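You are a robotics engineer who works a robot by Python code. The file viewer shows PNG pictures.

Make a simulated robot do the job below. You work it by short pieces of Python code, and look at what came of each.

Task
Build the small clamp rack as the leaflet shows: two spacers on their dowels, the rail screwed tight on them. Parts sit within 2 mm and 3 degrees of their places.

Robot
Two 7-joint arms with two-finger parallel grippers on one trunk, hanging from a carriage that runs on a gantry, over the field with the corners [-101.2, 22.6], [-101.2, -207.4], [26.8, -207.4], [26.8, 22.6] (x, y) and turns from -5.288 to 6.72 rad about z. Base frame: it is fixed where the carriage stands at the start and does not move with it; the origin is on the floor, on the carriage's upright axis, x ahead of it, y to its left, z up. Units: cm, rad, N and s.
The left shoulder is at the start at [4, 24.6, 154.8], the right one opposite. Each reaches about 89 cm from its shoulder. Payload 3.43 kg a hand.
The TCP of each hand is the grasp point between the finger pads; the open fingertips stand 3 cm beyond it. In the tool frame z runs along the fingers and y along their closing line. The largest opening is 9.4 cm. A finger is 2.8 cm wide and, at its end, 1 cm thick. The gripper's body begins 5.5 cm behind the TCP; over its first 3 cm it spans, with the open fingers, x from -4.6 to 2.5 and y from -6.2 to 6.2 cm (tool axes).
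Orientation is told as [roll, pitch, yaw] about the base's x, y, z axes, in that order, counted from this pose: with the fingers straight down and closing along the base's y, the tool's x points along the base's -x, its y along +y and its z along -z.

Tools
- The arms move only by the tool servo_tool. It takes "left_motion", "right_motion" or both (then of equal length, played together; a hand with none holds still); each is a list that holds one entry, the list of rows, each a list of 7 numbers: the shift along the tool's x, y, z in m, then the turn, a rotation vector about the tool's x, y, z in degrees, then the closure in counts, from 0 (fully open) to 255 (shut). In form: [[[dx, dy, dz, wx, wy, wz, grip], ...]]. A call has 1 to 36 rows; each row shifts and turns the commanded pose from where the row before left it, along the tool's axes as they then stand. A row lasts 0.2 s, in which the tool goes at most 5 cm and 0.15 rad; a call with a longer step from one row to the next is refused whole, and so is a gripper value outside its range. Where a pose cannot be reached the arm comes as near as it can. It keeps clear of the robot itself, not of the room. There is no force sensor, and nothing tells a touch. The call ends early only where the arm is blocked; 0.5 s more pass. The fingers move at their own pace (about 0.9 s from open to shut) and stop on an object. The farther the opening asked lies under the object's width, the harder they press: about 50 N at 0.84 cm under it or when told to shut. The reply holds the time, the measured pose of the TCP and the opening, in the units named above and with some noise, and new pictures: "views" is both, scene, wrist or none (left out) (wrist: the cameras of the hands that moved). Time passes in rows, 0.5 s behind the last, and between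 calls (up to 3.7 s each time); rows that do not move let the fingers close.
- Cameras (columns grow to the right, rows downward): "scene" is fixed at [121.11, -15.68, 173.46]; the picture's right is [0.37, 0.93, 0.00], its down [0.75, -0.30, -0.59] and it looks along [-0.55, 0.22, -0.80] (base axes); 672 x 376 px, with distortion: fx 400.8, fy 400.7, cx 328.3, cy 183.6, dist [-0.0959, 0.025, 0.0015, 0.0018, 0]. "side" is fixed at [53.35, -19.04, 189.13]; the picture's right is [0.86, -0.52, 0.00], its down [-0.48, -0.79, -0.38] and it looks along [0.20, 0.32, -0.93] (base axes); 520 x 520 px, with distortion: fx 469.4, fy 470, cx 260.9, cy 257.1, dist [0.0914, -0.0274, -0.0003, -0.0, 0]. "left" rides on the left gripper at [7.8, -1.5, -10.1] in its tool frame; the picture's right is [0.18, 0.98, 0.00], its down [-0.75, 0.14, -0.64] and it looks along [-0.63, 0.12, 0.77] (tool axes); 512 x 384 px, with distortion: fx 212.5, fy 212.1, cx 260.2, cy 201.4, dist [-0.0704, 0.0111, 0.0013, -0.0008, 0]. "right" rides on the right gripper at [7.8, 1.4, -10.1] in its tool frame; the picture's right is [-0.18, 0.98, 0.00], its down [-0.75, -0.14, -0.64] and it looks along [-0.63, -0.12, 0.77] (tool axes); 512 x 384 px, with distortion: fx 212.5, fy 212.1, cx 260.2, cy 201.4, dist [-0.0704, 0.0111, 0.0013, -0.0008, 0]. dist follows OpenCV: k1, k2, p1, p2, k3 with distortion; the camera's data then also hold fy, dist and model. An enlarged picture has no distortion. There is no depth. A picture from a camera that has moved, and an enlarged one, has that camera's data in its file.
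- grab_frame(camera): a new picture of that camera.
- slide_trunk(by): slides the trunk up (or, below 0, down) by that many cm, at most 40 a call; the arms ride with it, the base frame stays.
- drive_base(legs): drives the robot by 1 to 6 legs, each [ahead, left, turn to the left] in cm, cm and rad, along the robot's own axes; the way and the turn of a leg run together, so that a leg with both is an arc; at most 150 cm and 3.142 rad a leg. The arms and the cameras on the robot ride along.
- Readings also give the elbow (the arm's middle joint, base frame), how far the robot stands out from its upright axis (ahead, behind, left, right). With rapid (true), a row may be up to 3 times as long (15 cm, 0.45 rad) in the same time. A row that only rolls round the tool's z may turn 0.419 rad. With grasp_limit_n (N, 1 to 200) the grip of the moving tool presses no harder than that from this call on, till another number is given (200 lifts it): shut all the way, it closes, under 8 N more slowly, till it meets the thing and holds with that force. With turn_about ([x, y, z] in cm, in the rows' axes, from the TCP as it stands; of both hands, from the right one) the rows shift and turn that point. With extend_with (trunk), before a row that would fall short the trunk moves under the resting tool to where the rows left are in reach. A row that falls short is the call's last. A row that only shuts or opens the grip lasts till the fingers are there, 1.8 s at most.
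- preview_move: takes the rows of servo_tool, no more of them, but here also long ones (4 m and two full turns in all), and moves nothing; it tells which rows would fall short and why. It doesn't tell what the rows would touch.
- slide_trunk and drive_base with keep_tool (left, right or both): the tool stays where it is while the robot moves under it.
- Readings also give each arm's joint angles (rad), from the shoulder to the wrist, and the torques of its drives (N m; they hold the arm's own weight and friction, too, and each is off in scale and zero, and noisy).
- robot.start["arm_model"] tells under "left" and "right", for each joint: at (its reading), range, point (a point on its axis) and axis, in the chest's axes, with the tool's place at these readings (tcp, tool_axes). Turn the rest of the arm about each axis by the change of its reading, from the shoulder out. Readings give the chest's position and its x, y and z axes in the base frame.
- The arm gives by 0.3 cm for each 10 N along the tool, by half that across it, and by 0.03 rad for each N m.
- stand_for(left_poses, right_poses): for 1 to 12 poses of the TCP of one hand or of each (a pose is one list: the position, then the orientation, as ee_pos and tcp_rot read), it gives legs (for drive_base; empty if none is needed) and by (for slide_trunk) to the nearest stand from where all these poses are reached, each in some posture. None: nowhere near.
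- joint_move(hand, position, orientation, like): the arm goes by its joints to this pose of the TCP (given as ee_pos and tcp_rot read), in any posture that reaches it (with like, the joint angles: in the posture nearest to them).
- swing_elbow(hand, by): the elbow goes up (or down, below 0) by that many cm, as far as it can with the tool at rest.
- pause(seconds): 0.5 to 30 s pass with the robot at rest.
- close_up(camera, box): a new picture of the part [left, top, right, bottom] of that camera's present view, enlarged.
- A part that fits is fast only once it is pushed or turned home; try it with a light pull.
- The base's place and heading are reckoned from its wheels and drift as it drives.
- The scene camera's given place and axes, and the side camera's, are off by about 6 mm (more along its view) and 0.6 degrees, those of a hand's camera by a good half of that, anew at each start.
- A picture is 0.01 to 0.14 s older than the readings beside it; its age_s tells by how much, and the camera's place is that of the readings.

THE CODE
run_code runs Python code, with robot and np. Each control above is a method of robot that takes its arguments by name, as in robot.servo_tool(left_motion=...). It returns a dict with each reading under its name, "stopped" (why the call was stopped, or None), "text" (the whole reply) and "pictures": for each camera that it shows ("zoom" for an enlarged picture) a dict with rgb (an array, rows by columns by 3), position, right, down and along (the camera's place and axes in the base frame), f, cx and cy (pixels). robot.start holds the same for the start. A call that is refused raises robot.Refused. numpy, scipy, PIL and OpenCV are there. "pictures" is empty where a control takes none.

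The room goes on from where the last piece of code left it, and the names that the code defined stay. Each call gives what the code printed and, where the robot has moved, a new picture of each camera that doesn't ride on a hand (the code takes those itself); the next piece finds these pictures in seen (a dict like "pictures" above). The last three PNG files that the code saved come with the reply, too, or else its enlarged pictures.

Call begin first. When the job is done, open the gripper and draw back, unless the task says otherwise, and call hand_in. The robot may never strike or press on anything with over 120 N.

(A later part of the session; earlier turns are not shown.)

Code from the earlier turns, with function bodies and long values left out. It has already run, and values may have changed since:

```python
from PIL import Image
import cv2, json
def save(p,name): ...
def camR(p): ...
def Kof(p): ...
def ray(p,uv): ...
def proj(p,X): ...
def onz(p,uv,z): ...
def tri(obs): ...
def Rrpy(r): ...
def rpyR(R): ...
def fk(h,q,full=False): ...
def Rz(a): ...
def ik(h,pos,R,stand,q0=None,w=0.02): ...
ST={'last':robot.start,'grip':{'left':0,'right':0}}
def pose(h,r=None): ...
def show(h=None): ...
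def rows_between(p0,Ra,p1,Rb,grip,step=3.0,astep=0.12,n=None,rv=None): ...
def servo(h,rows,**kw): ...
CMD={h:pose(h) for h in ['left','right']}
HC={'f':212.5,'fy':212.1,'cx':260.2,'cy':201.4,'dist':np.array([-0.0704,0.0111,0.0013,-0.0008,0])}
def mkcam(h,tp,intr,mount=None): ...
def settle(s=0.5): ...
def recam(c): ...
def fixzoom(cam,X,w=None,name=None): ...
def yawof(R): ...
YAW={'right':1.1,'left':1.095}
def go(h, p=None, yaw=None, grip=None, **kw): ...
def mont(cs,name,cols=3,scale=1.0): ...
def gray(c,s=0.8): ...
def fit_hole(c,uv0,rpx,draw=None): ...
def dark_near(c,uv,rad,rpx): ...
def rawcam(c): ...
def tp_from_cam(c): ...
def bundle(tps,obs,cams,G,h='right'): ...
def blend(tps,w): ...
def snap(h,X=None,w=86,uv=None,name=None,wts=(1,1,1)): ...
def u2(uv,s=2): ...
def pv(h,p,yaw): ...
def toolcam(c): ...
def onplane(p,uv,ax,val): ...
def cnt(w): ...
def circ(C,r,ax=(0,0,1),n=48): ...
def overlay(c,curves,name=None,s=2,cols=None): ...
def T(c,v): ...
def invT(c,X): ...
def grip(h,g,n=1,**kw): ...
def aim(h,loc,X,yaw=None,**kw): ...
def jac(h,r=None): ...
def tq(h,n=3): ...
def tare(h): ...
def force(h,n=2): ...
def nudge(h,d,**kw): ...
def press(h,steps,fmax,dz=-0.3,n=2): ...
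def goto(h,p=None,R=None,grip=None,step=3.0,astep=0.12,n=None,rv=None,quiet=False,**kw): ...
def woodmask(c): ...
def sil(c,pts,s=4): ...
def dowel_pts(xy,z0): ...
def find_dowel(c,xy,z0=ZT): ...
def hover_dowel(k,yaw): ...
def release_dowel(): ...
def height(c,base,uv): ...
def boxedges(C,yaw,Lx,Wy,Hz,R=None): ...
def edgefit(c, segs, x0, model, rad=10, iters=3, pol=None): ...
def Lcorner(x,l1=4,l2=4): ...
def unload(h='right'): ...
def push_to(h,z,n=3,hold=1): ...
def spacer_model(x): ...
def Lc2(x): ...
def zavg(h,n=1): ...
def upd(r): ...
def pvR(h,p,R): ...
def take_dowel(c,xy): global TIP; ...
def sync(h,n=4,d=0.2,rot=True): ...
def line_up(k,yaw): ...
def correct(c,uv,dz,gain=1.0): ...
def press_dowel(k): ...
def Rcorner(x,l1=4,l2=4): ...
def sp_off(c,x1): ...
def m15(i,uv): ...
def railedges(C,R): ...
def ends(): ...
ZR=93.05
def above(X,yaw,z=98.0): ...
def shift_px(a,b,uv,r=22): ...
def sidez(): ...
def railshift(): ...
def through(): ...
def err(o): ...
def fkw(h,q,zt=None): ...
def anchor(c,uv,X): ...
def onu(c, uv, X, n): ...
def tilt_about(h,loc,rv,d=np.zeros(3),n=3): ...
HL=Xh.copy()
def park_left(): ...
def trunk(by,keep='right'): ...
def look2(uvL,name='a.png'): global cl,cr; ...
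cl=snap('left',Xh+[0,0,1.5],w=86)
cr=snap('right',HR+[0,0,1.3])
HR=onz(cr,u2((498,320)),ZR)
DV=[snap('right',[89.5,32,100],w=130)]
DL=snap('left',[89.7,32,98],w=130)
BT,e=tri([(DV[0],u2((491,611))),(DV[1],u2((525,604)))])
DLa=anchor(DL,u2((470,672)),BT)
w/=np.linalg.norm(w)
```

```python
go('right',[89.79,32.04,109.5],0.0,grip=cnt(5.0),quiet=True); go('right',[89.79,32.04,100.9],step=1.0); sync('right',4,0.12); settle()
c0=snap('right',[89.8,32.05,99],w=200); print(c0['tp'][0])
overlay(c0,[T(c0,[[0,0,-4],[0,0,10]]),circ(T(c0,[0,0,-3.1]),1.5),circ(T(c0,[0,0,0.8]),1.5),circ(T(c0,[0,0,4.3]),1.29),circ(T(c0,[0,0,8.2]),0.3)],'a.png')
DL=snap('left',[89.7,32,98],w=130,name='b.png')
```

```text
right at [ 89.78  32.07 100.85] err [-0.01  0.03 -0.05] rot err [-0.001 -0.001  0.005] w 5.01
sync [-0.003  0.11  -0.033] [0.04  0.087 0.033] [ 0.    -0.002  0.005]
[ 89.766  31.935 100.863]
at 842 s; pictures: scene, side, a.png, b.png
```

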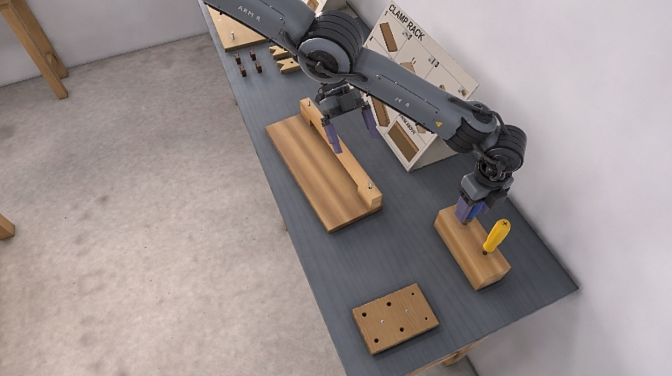

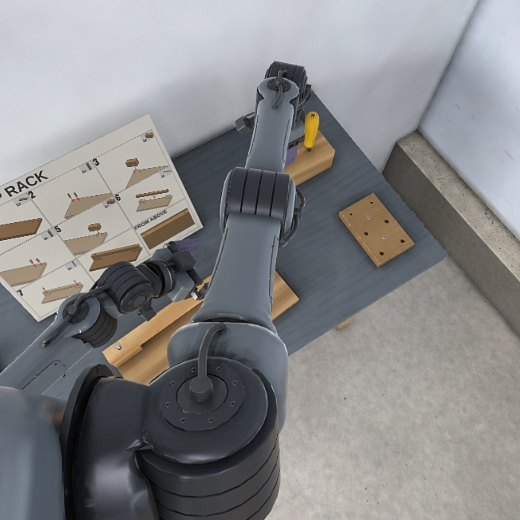

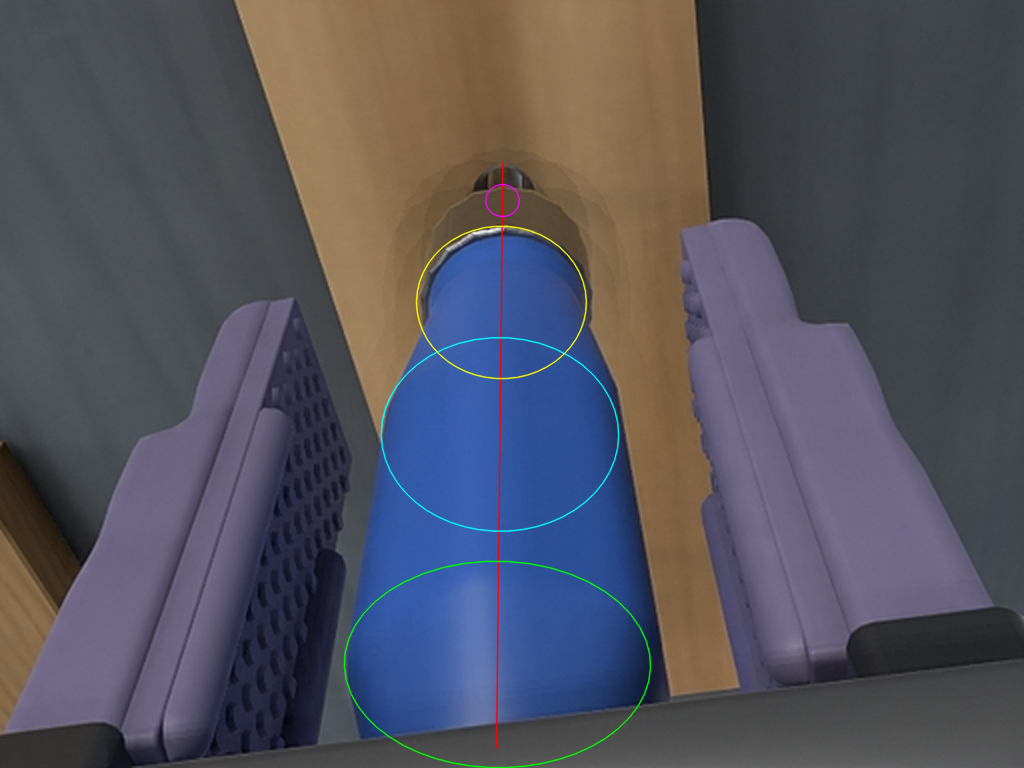

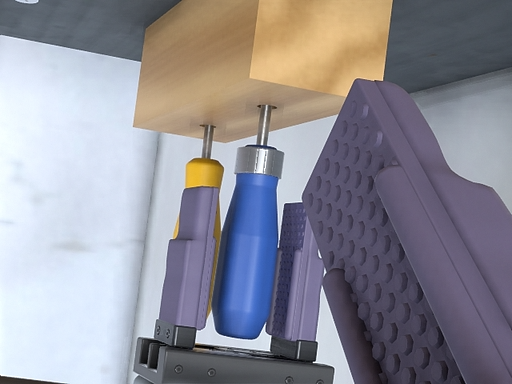

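```python
nudge('right',[0,0.06,0],n=1,quiet=True)
grip('right',255,2,grasp_limit_n=8); settle(); grip('right',240,2,grasp_limit_n=200); grip('right',255,2); settle()
cD=snap('right',[89.8,32.05,99],w=200); DRV_HOME=(cD['tp'][0].copy(),CMD['right'][0].copy()); print(DRV_HOME); tare('right')
nudge('right',[0,0,3],step=0.5); print(force('right',1)); nudge('right',[0,0,5.5],step=0.7); settle()
c1=snap('right',T({'tp':pose('right')},[0,0,9]),w=110)
overlay(c1,[T(c1,[[0,0,0],[0,0,16]]),circ(T(c1,[0,0,4.3]),1.29)],'a.png')
DL=snap('left',[89.7,32,99],w=130,name='b.png')
```

```text
right w 2.72
right w 2.67
right w 2.67
(array([ 89.769,  31.956, 100.863]), array([ 89.79,  32.1 , 100.9 ]))
right at [ 89.65  31.99 103.84] err [-0.14 -0.11 -0.06] rot err [ 0.     0.002 -0.004] w 2.67
[ 0.318  0.823 -1.079 -0.179  0.097 -0.003]
right at [ 89.8   32.01 109.38] err [ 0.01 -0.09 -0.02] rot err [ 0.     0.002 -0.004] w 2.67
at 853 s; pictures: scene, side, a.png, b.png
```

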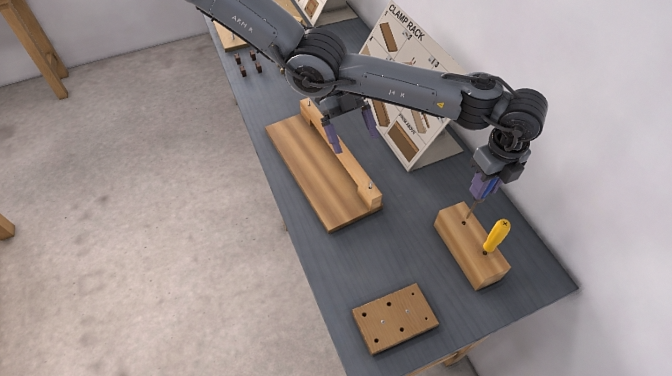

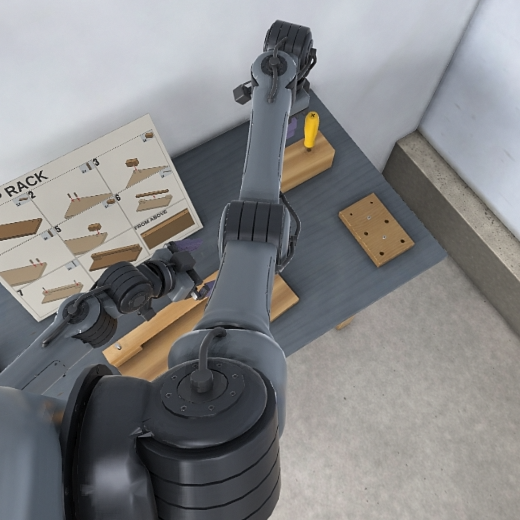

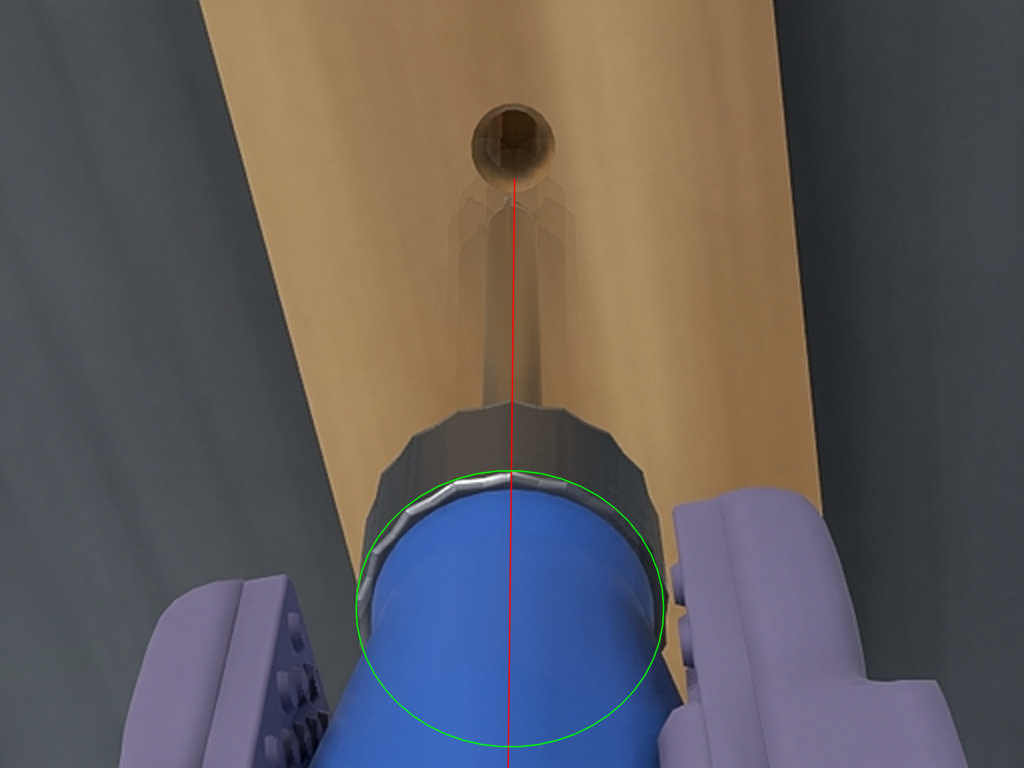

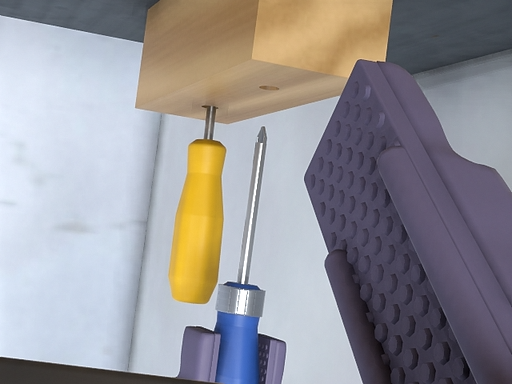

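```python
go('right',[86,24,111.3],0.6,quiet=True); trunk(3.9,'both'); 
go('right',[HR[0]+4,HR[1],111.3],1.68,quiet=True); go('right',[HR[0],HR[1],111.0],1.68,quiet=True); sync('right',4,0.15); settle(); show()
def both(name=None):
    cl=snap('left',HR+[0,0,2.6],w=86); cr=snap('right',uv=UVT)
    return cl,cr
UVT=proj(mkcam('right',(np.zeros(3),np.eye(3)),HC),[0,0,13.5])[0]
cl,cr=both(); overlay(cl,[[HR,HR+[0,0,6]]],'a.png'); overlay(cr,[T(cr,[[0,0,8],[0,0,14.4]]),circ(HR+[0,0,2.25],0.4)],'b.png')
```

```text
chest [26.26, -9.05, 154.49] [60.93, 16.1, 101.45] [86.08, 24.06, 111.35]
!! clock: 857.7
left_ee_pos: [60.93, 16.09, 101.43]
left_tcp_rot: [0.009, -0.849, 0.1]
left_grip_width: 9.38
left_joint angles: [-0.044, -0.155, -0.721, 1.375, -0.119, -0.627, -0.222]
left_joint torques: [5.14, -7.94, -1.14, 8.32, -0.26, 0.71, -0.07]
left_elbow: [13.12, 3.4, 121.46]
right_ee_pos: [82.9, 21.41, 111.3]
right_tcp_rot: [0.0, 0.001, 0.922]
right_grip_width: 2.67
right_joint angles: [0.4, 0.007, 0.429, 1.438, -0.588, -1.854, 0.34]
right_joint torques: [18.09, 2.56, -2.39, 9.18, 0.19, 0.07, -0.08]
right_elbow: [58.53, -3.29, 124.25]
right hand out of reach, approached as far as the arm can: row 4 (row 4: the arm would meet the robot's body; short by 1.3 cm and 0.105 rad)
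right joints allow a turn about the tool's z of: [4.014, 0.0]
trunk travel left (down, up): [-78.0, 0.1]
robot x, y, heading: [26.15, -9.1, 1.095]
stands out: [57.8, 9.4, 31.2, 42.5]
chest position: [26.16, -9.03, 154.61]
chest axes: [[0.4582, 0.8889, -0.0002], [-0.8889, 0.4582, 0.0], [0.0, 0.0002, 1.0]]
Traceback (most recent call last):
  File "code110", line 3, in <module>
    go('right',[HR[0]+4,HR[1],111.3],1.68,quiet=True); go('right',[HR[0],HR[1],111.0],1.68,quiet=True); sync('right',4,0.15); settle(); show()
    ~~^^^^^^^^^^^^^^^^^^^^^^^^^^^^^^^^^^^^^^^^^^^^^^^
  File "code13", line 10, in go
    r=goto(h,p,Rb,grip=grip,rv=rv,**kw); YAW[h]=yaw; return r
  File "code29", line 12, in goto
    print('!!',r['text']); CMD[h]=(pm,Rm); YAW[h]=YAW[h]+((rpyR(Rm)[2]-YAW[h]+np.pi)%(2*np.pi)-np.pi); raise RuntimeError('move fell short')
                                                                                                       ^^^^^^^^^^^^^^^^^^^^^^^^^^^^^^^^^^^^^
RuntimeError: move fell short
at 858 s; pictures: scene, side
```

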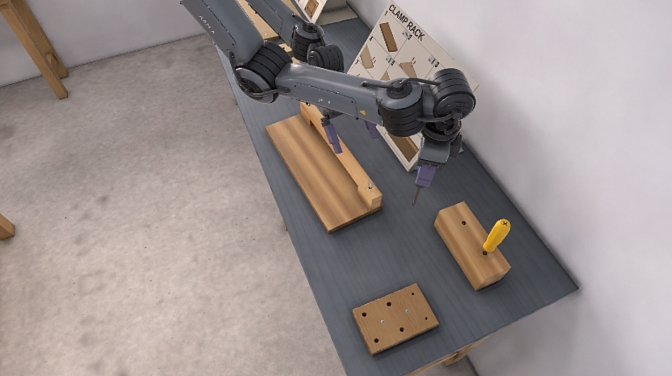

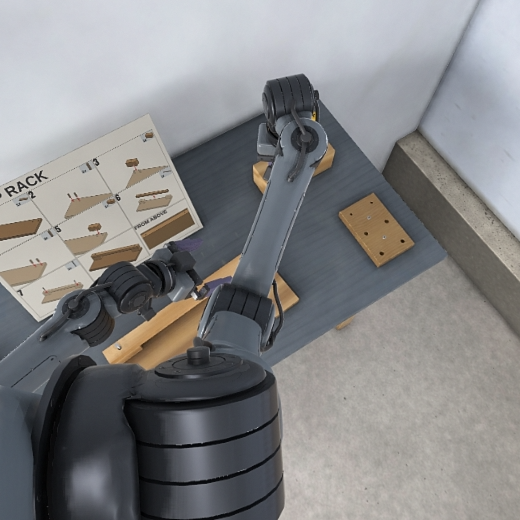

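```python
r=upd(robot.swing_elbow(hand='right',by=7)); print(r['text']); CMD['right']=pose('right'); CMD['left']=pose('left')
print(pv('right',[HR[0],HR[1],111],1.68)); print(pv('right',[HR[0],HR[1],111],0.1))
```

```text
clock: 859.1
left_ee_pos: [60.91, 16.09, 101.43]
left_tcp_rot: [0.009, -0.849, 0.1]
left_grip_width: 9.38
left_joint angles: [-0.044, -0.155, -0.721, 1.374, -0.117, -0.625, -0.222]
left_joint torques: [5.39, -8.03, -1.04, 8.13, -0.44, 0.65, -0.04]
left_elbow: [12.95, 3.08, 121.52]
right_ee_pos: [82.83, 21.44, 111.28]
right_tcp_rot: [0.001, 0.001, 0.921]
right_grip_width: 2.67
right_joint angles: [0.569, -0.059, 0.721, 1.255, -1.333, -1.986, 0.873]
right_joint torques: [18.94, 3.11, -4.92, 8.25, 0.27, 0.02, -0.1]
right_elbow: [59.13, 1.3, 127.08]
right hand out of reach, approached as far as the arm can: row 1
trunk travel left (down, up): [-78.0, 0.1]
robot x, y, heading: [26.15, -9.1, 1.095]
stands out: [58.5, 9.4, 31.2, 47.2]
chest position: [26.19, -8.94, 154.73]
chest axes: [[0.4582, 0.8889, -0.0002], [-0.8889, 0.4582, 0.0001], [0.0001, 0.0001, 1.0]]
right hand would fall short: row 1, 2, 3, 4, 5, 6, 7 (row 1: the arm would meet the robot's body; short by 1.5 cm and 0.087 rad; another posture of the arm reaches the last pose; with extend_with the robot looks for a place from which the rows are in reach)
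every row is in reach
at 859 s; pictures: scene, side
```

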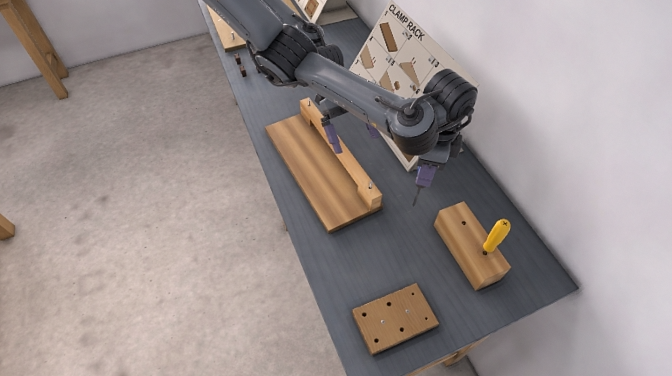

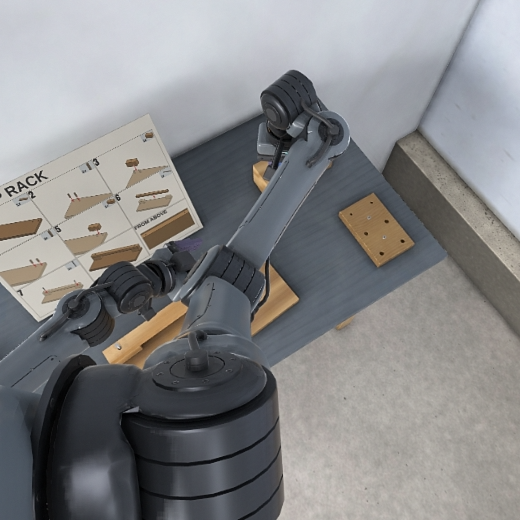

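```python
r=upd(robot.swing_elbow(hand='right',by=-3)); CMD['right']=pose('right'); YAW['right']=0.921; show('right')
go('right',[80,19,111.2],0.1,quiet=True); r=go('right',[HR[0],HR[1],111.0],0.1,quiet=True); sync('right',4,0.15); r=go('right',n=1); print([l for l in r['text'].split('\n') if 'allow' in l]); settle(); show('right')
def both():
    cl=snap('left',HR+[0,0,2.6],w=86); cr=snap('right',uv=UVT)
    return cl,cr
UVT=proj(mkcam('right',(np.zeros(3),np.eye(3)),HC),[0,0,13.5])[0]
cl,cr=both(); overlay(cl,[[HR,HR+[0,0,6]]],'a.png'); overlay(cr,[T(cr,[[0,0,8],[0,0,14.4]]),circ(HR+[0,0,2.25],0.4)],'b.png')
```

```text
right [82.84, 21.41, 111.26] [0.001, 0.001, 0.921] w 2.67 q [0.421, -0.003, 0.473, 1.415, -0.712, -1.864, 0.429] tq [17.49, 3.24, -3.29, 9.76, 0.13, 0.07, -0.09]
t 860.2 chest [26.19, -8.95, 154.71] base [26.15, -9.1, 1.095]
sync [ 0.121  0.012 -0.003] [0.065 0.092 0.045] [-0.002 -0.002  0.004]
right at [ 71.95  16.06 111.08] err [0.048 0.064 0.08 ] rot err [-0.004 -0.001 -0.004] w 2.67
["right joints allow a turn about the tool's z of: [2.618, -0.698]"]
right [71.95, 16.07, 111.08] [-0.004, -0.001, 0.096] w 2.67 q [0.066, -0.106, 0.265, 1.864, -0.36, -1.923, 1.079] tq [11.75, -0.09, -2.72, 9.36, 0.17, 0.03, -0.06]
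t 866.6 chest [26.2, -8.94, 154.71] base [26.15, -9.1, 1.095]
at 867 s; pictures: scene, side, a.png, b.png
```

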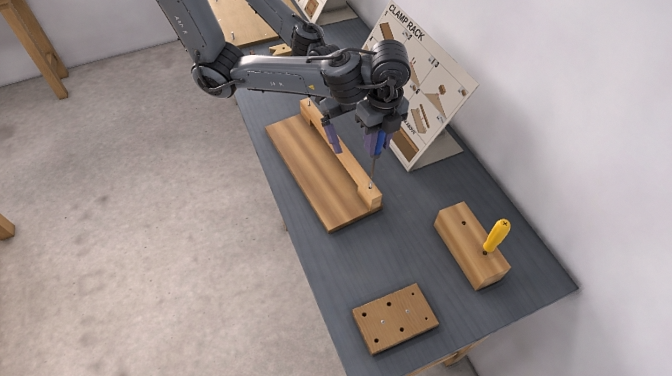

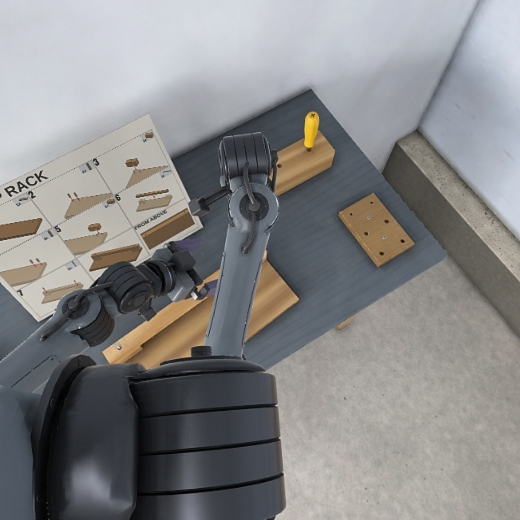

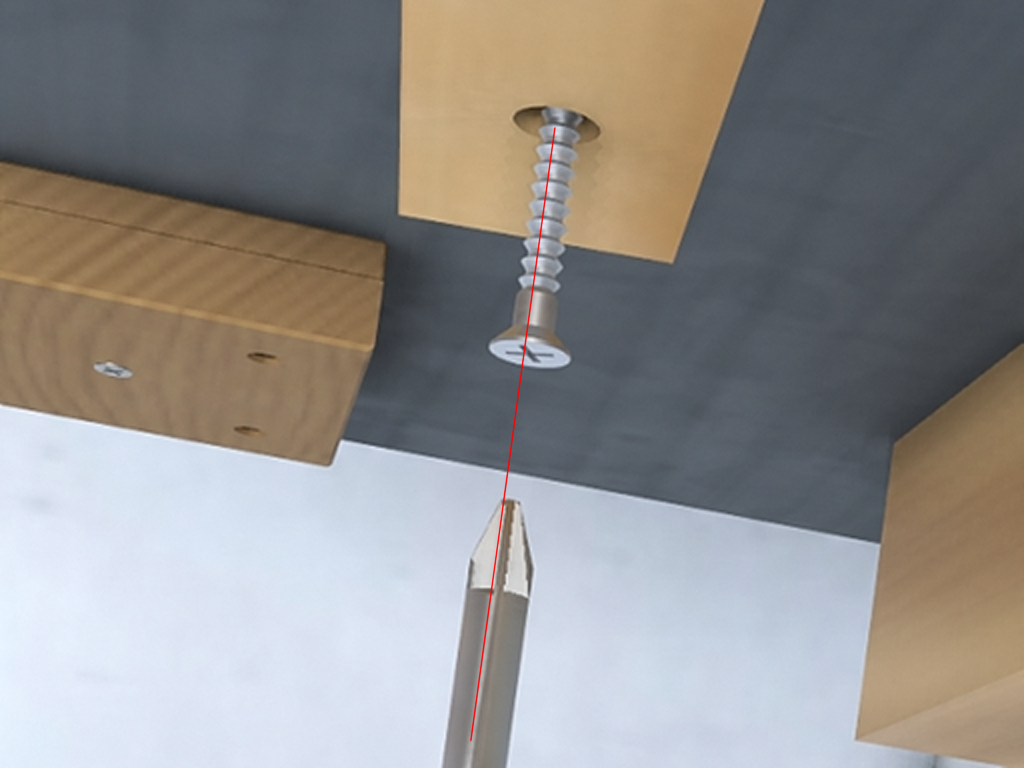

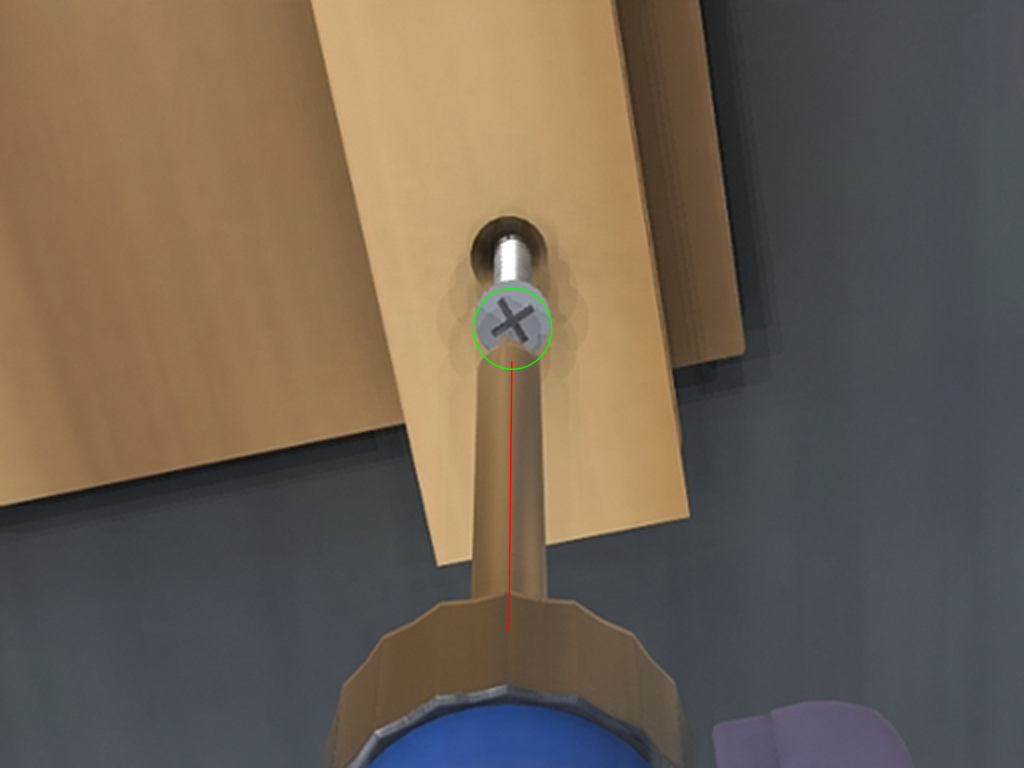

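```python
show()
print(CMD, YAW)
print(ST.keys())
both()
```

```text
left [60.92, 16.1, 101.43] [0.008, -0.849, 0.1] w 9.38 q [-0.044, -0.155, -0.721, 1.375, -0.117, -0.625, -0.222] tq [5.31, -8.06, -1.09, 8.21, -0.4, 0.67, -0.06]
right [71.95, 16.07, 111.08] [-0.004, -0.001, 0.096] w 2.67 q [0.066, -0.106, 0.265, 1.864, -0.36, -1.923, 1.079] tq [11.75, -0.09, -2.72, 9.36, 0.17, 0.03, -0.06]
t 866.6 chest [26.2, -8.94, 154.71] base [26.15, -9.1, 1.095]
{'left': (array([ 60.91,  16.09, 101.43]), array([[-0.657, -0.107,  0.746],
       [-0.066,  0.994,  0.084],
       [-0.751,  0.006, -0.661]])), 'right': (array([ 71.902,  15.996, 111.   ]), array([[-0.995, -0.1  ,  0.   ],
       [-0.1  ,  0.995,  0.   ],
       [ 0.   ,  0.   , -1.   ]]))} {'right': 0.1, 'left': np.float64(0.4079999999999997)}
dict_keys(['last', 'grip'])
at 867 s; pictures: 1418_zoom.png, 1419_zoom.png
```

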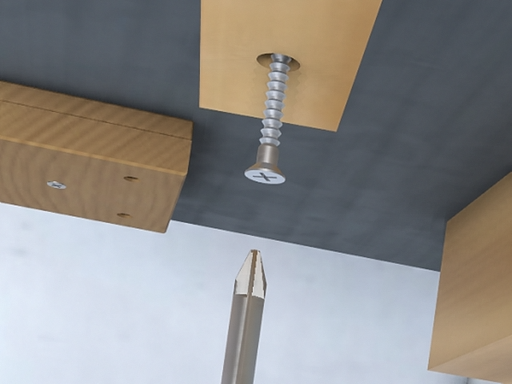

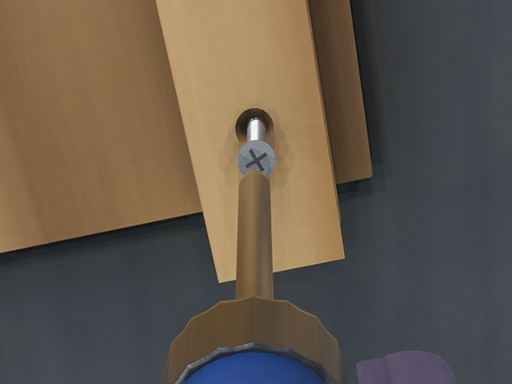

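```python
RO=[]
for yw in [0.7,-0.1,-0.9,-1.7,-2.4,-1.47]:
    go('right',None,yw,quiet=True)
    c=snap('left',HR+[0,0,2.6],w=86); c['rp']=pose('right'); c['yw']=yw; RO.append(c)
    print(yw,pose('right')[0],ST['last']['right_tcp_rot'],ST['last']['right_joint angles'])
mont([cv2.resize(c['rgb'][140:330,190:330],None,fx=3,fy=3,interpolation=cv2.INTER_CUBIC) for c in RO],'ro.png',cols=3)
```

```text
0.7 [ 71.9   16.04 111.1 ] [0.0, -0.001, 0.697] [0.098, -0.175, 0.365, 1.854, -0.579, -1.939, 0.592]
-0.1 [ 71.74  16.01 110.99] [0.005, -0.002, -0.1] [0.051, -0.086, 0.234, 1.874, -0.29, -1.913, 1.237]
-0.9 [ 71.8   16.   111.01] [0.001, -0.001, -0.899] [0.037, -0.007, 0.129, 1.876, -0.042, -1.911, 1.908]
-1.7 [ 71.75  15.97 110.99] [-0.001, -0.003, -1.706] [0.033, 0.089, 0.003, 1.873, 0.258, -1.918, 2.55]
-2.4 [ 71.78  16.   110.97] [0.0, 0.0, -2.405] [0.068, 0.225, -0.176, 1.843, 0.681, -1.951, 3.021]
-1.47 [ 71.75  16.01 111.14] [0.001, 0.006, -1.469] [0.037, 0.129, -0.051, 1.871, 0.394, -1.92, 2.238]
at 877 s; pictures: scene, side, ro.png
```

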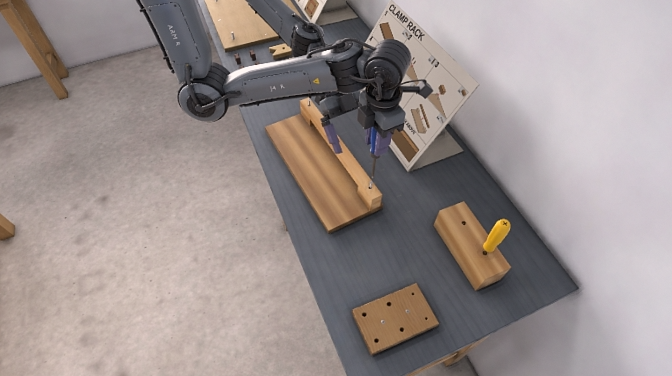

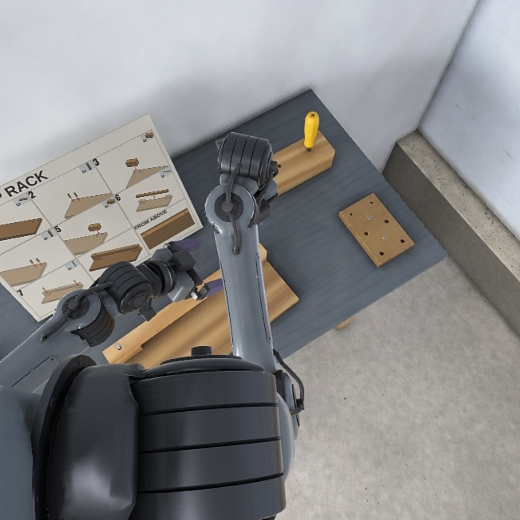

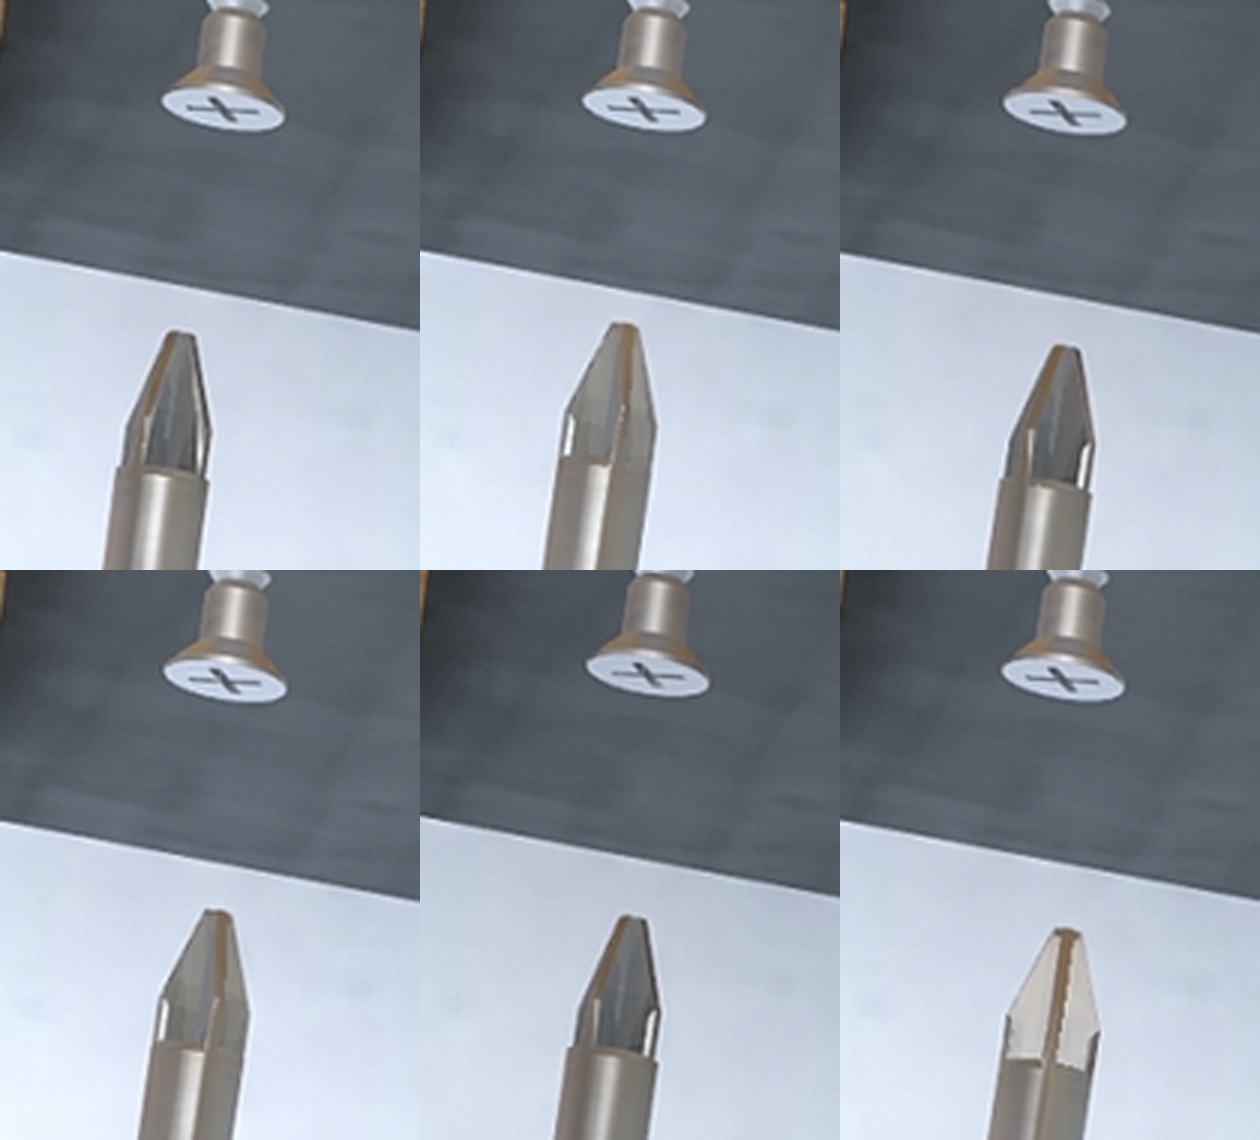

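```python
TIP=np.array([0.16,0.0,14.4])
HT=HR+[0,0,2.25]
aim('right',TIP,HT+[0,0,0.7],-1.07)
cl,cr=both()
print(UVT, cr['tp'][0])
overlay(cr,[[HR],[HT],[T(cr,TIP)]],'a.png'); overlay(cl,[[HR],[HT]],'b.png')
```

```text
right at [ 71.85  15.91 110.48] err [-0.128  0.054  0.08 ] rot err [-0.001 -0.    -0.003] w 2.67
[260.777 117.65 ] [ 71.938  15.88  110.433]
at 878 s; pictures: scene, side, a.png, b.png
```

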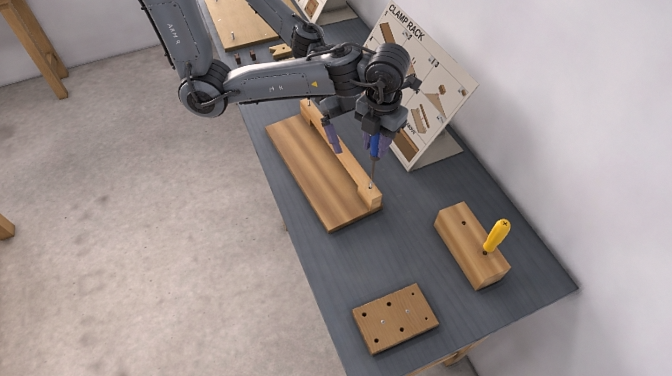

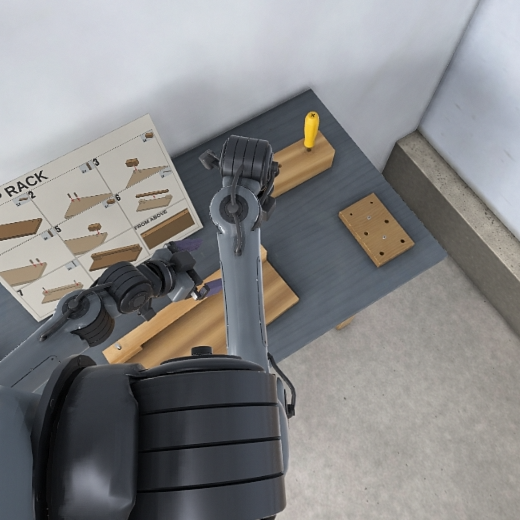

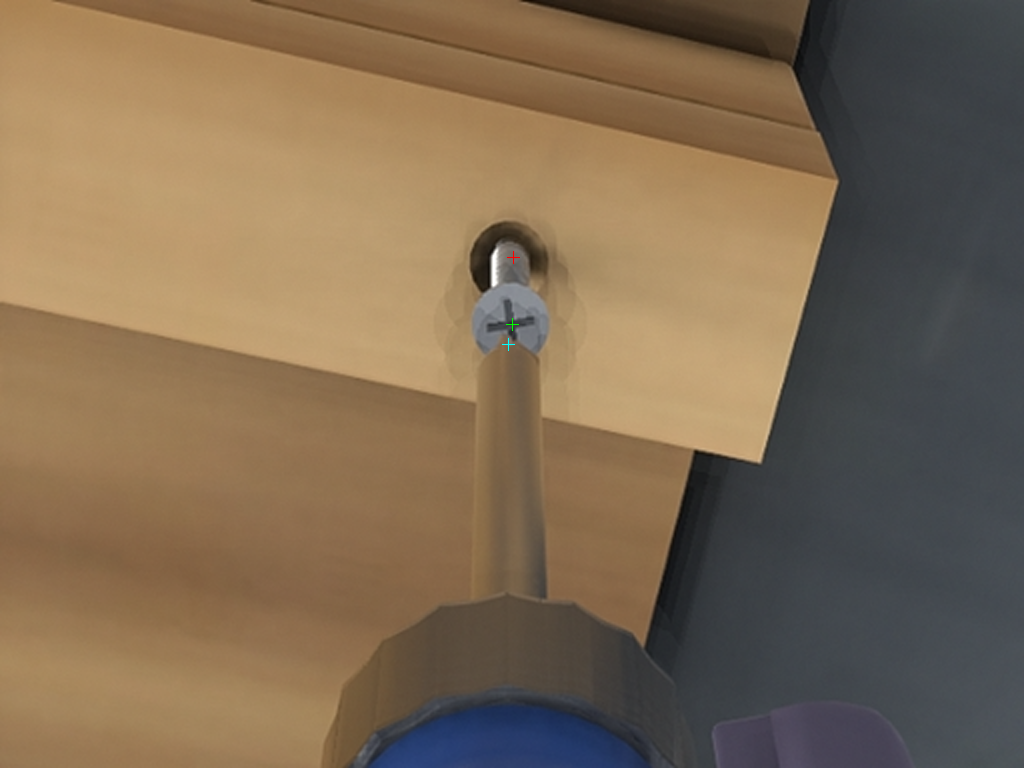

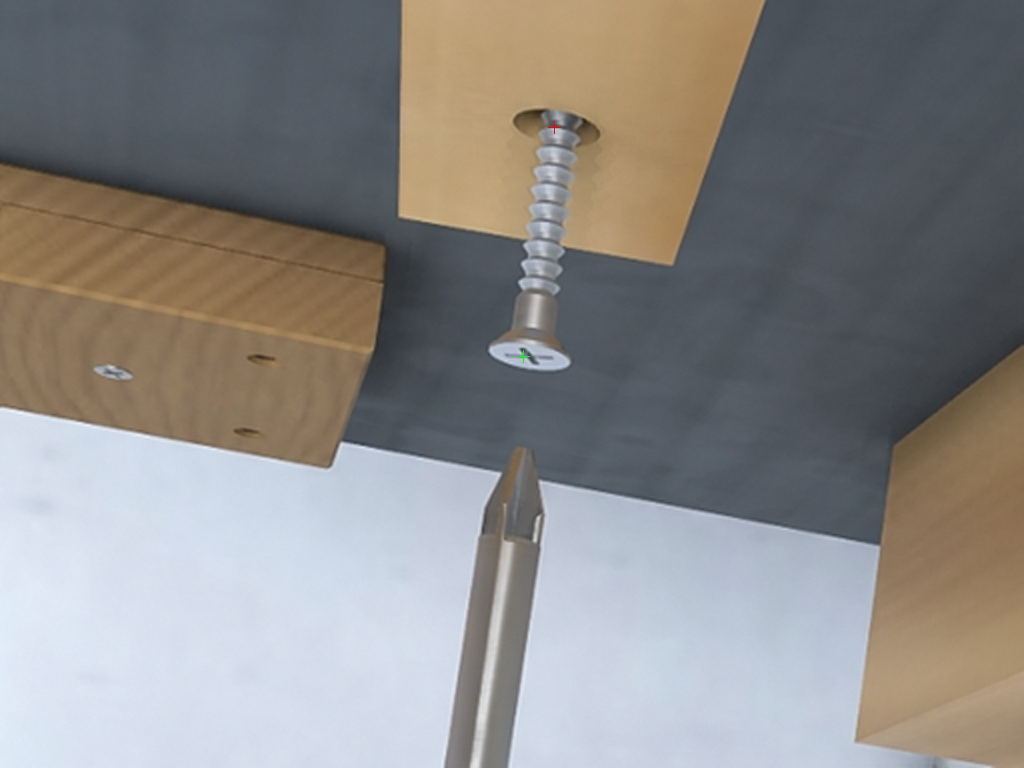

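```python
nudge('right',[0.02,-0.02,-0.5])
tare('right')
def lk(): 
    c=snap('left',HR+[0,0,2.6],w=86); return cv2.resize(c['rgb'][40:300,200:340],None,fx=2.2,fy=2.2,interpolation=cv2.INTER_CUBIC)
ims=[lk()]
for i in range(3):
    press('right',1,10,dz=-0.25); ims.append(lk())
mont(ims,'a.png',cols=4)
```

```text
right at [ 71.92  15.95 110.01] err [-0.078  0.114  0.11 ] rot err [ 0.    -0.001 -0.004] w 2.67
cmd z 109.65 meas [ 71.83  15.79 109.62] lag -0.03 F [ 0.02 -0.4   0.41  0.01 -0.03  0.03] w 2.67
cmd z 109.40 meas [ 71.94  15.84 109.42] lag 0.02 F [ 0.91  0.65  0.06 -0.25  0.01  0.01] w 2.67
cmd z 109.15 meas [ 71.92  15.75 109.27] lag 0.12 F [ 0.46  0.53  1.47 -0.13  0.07  0.02] w 2.67
at 886 s; pictures: scene, side, a.png
```

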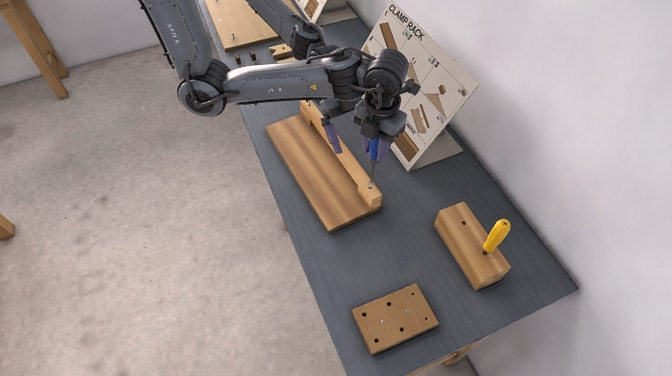

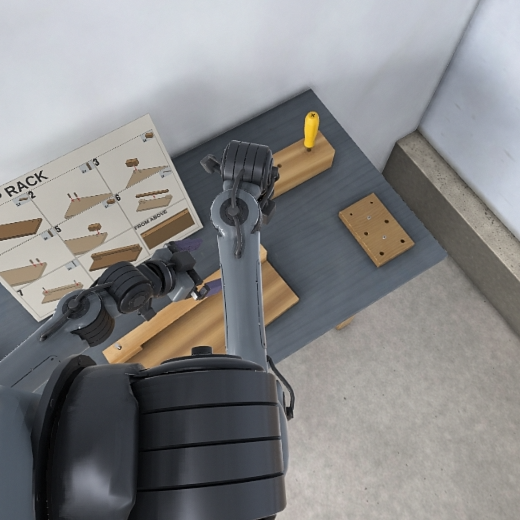

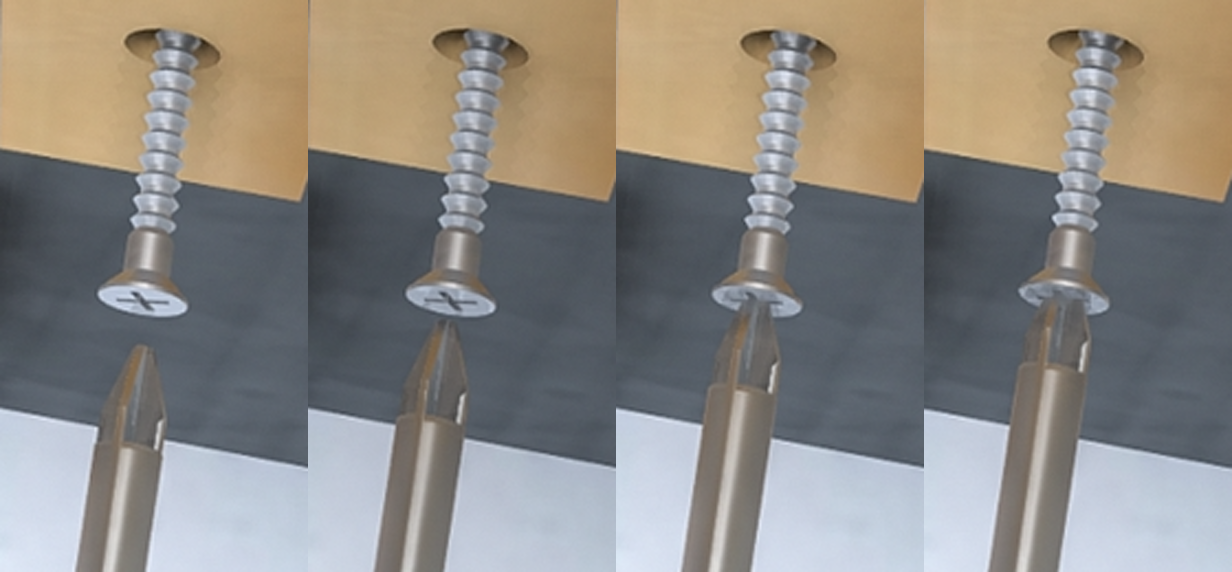

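```python
ims=[]
for i in range(3):
    F=press('right',1,10,dz=-0.25); ims.append(lk())
    if F[2]>14: break
mont(ims,'a.png',cols=4)
cr=snap('right',uv=UVT); overlay(cr,[[HR],[T(cr,TIP)]],'b.png')
```

```text
cmd z 108.90 meas [ 71.97  15.86 109.22] lag 0.32 F [ 0.82  1.36  5.23 -0.36  0.09 -0.02] w 2.67
cmd z 108.65 meas [ 72.12  15.96 109.12] lag 0.47 F [ 1.68  2.61 10.88 -0.39  0.36  0.02] w 2.67
cmd z 108.40 meas [ 72.14  15.98 109.1 ] lag 0.70 F [ 0.78  1.32 16.   -0.35  0.12 -0.04] w 2.67
at 892 s; pictures: scene, side, a.png, b.png
```

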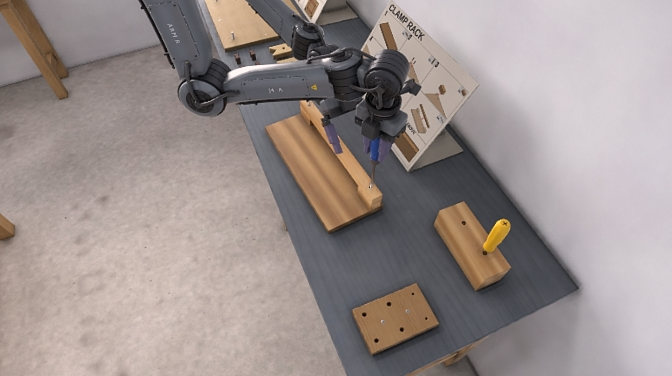

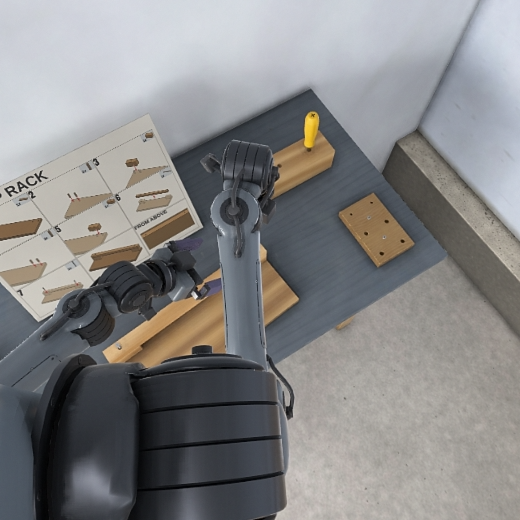

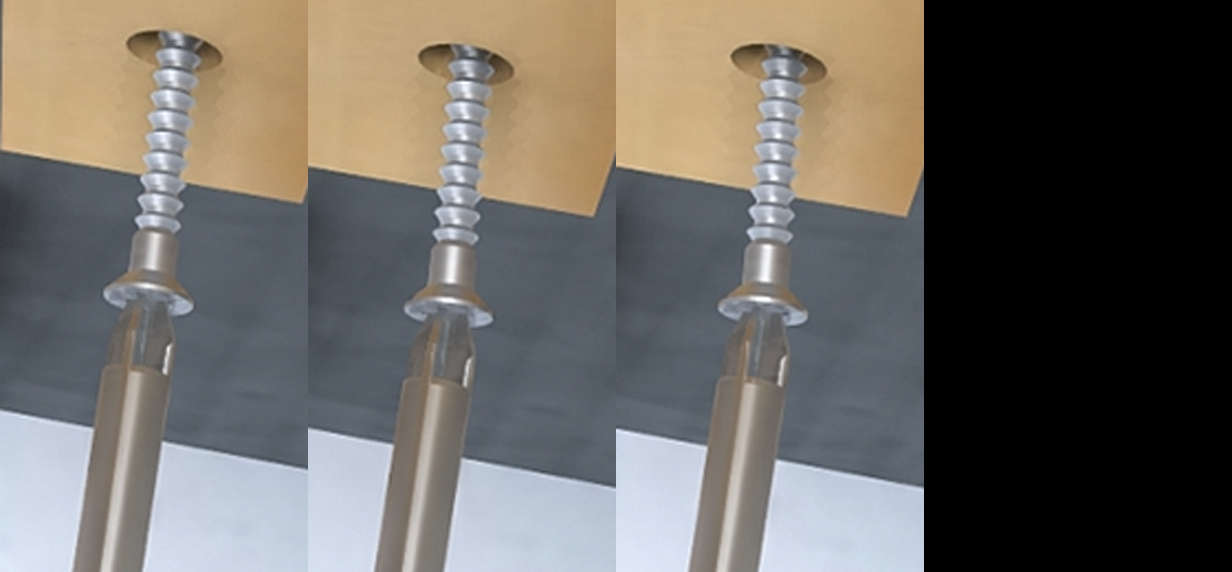

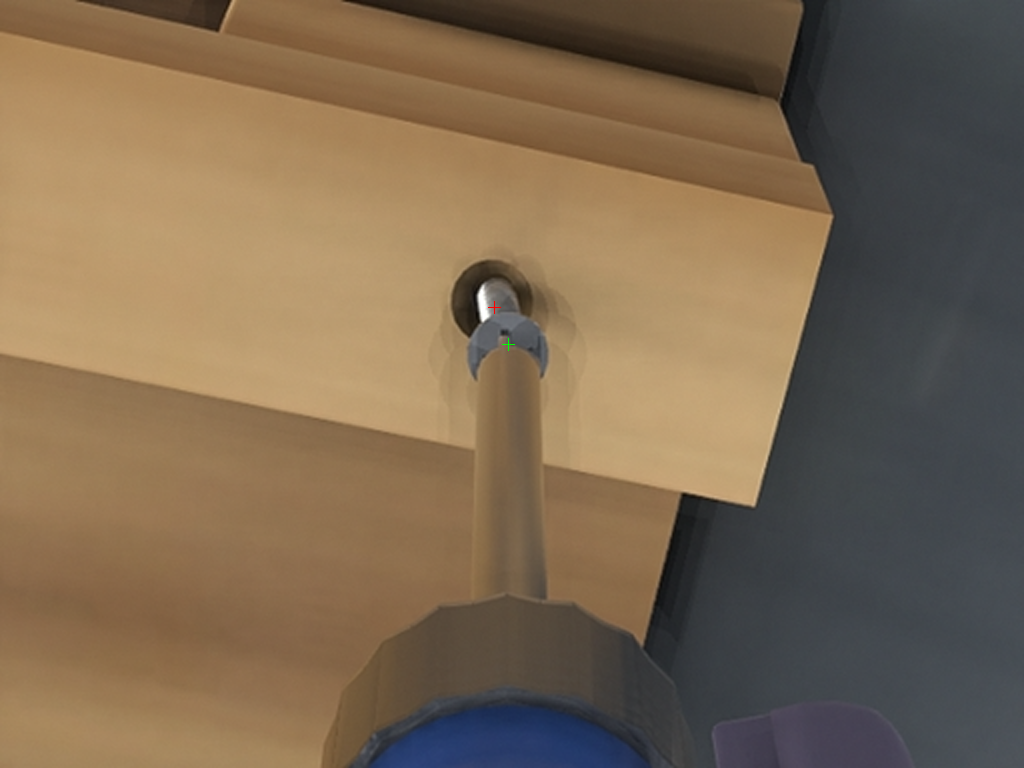

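```python
nudge('right',[-0.22,-0.1,0.0],n=2)
print(force('right').round(2))
cl,cr=both(); overlay(cr,[[HR],[T(cr,TIP)]],'a.png'); overlay(cl,[[HR],[HT]],'b.png')
```

```text
right at [ 71.83  15.89 109.18] err [0.052 0.154 0.78 ] rot err [ 0.008 -0.006 -0.003] w 2.67
[ 2.49  2.79 15.09 -0.43  0.3  -0.  ]
at 893 s; pictures: scene, side, a.png, b.png
```

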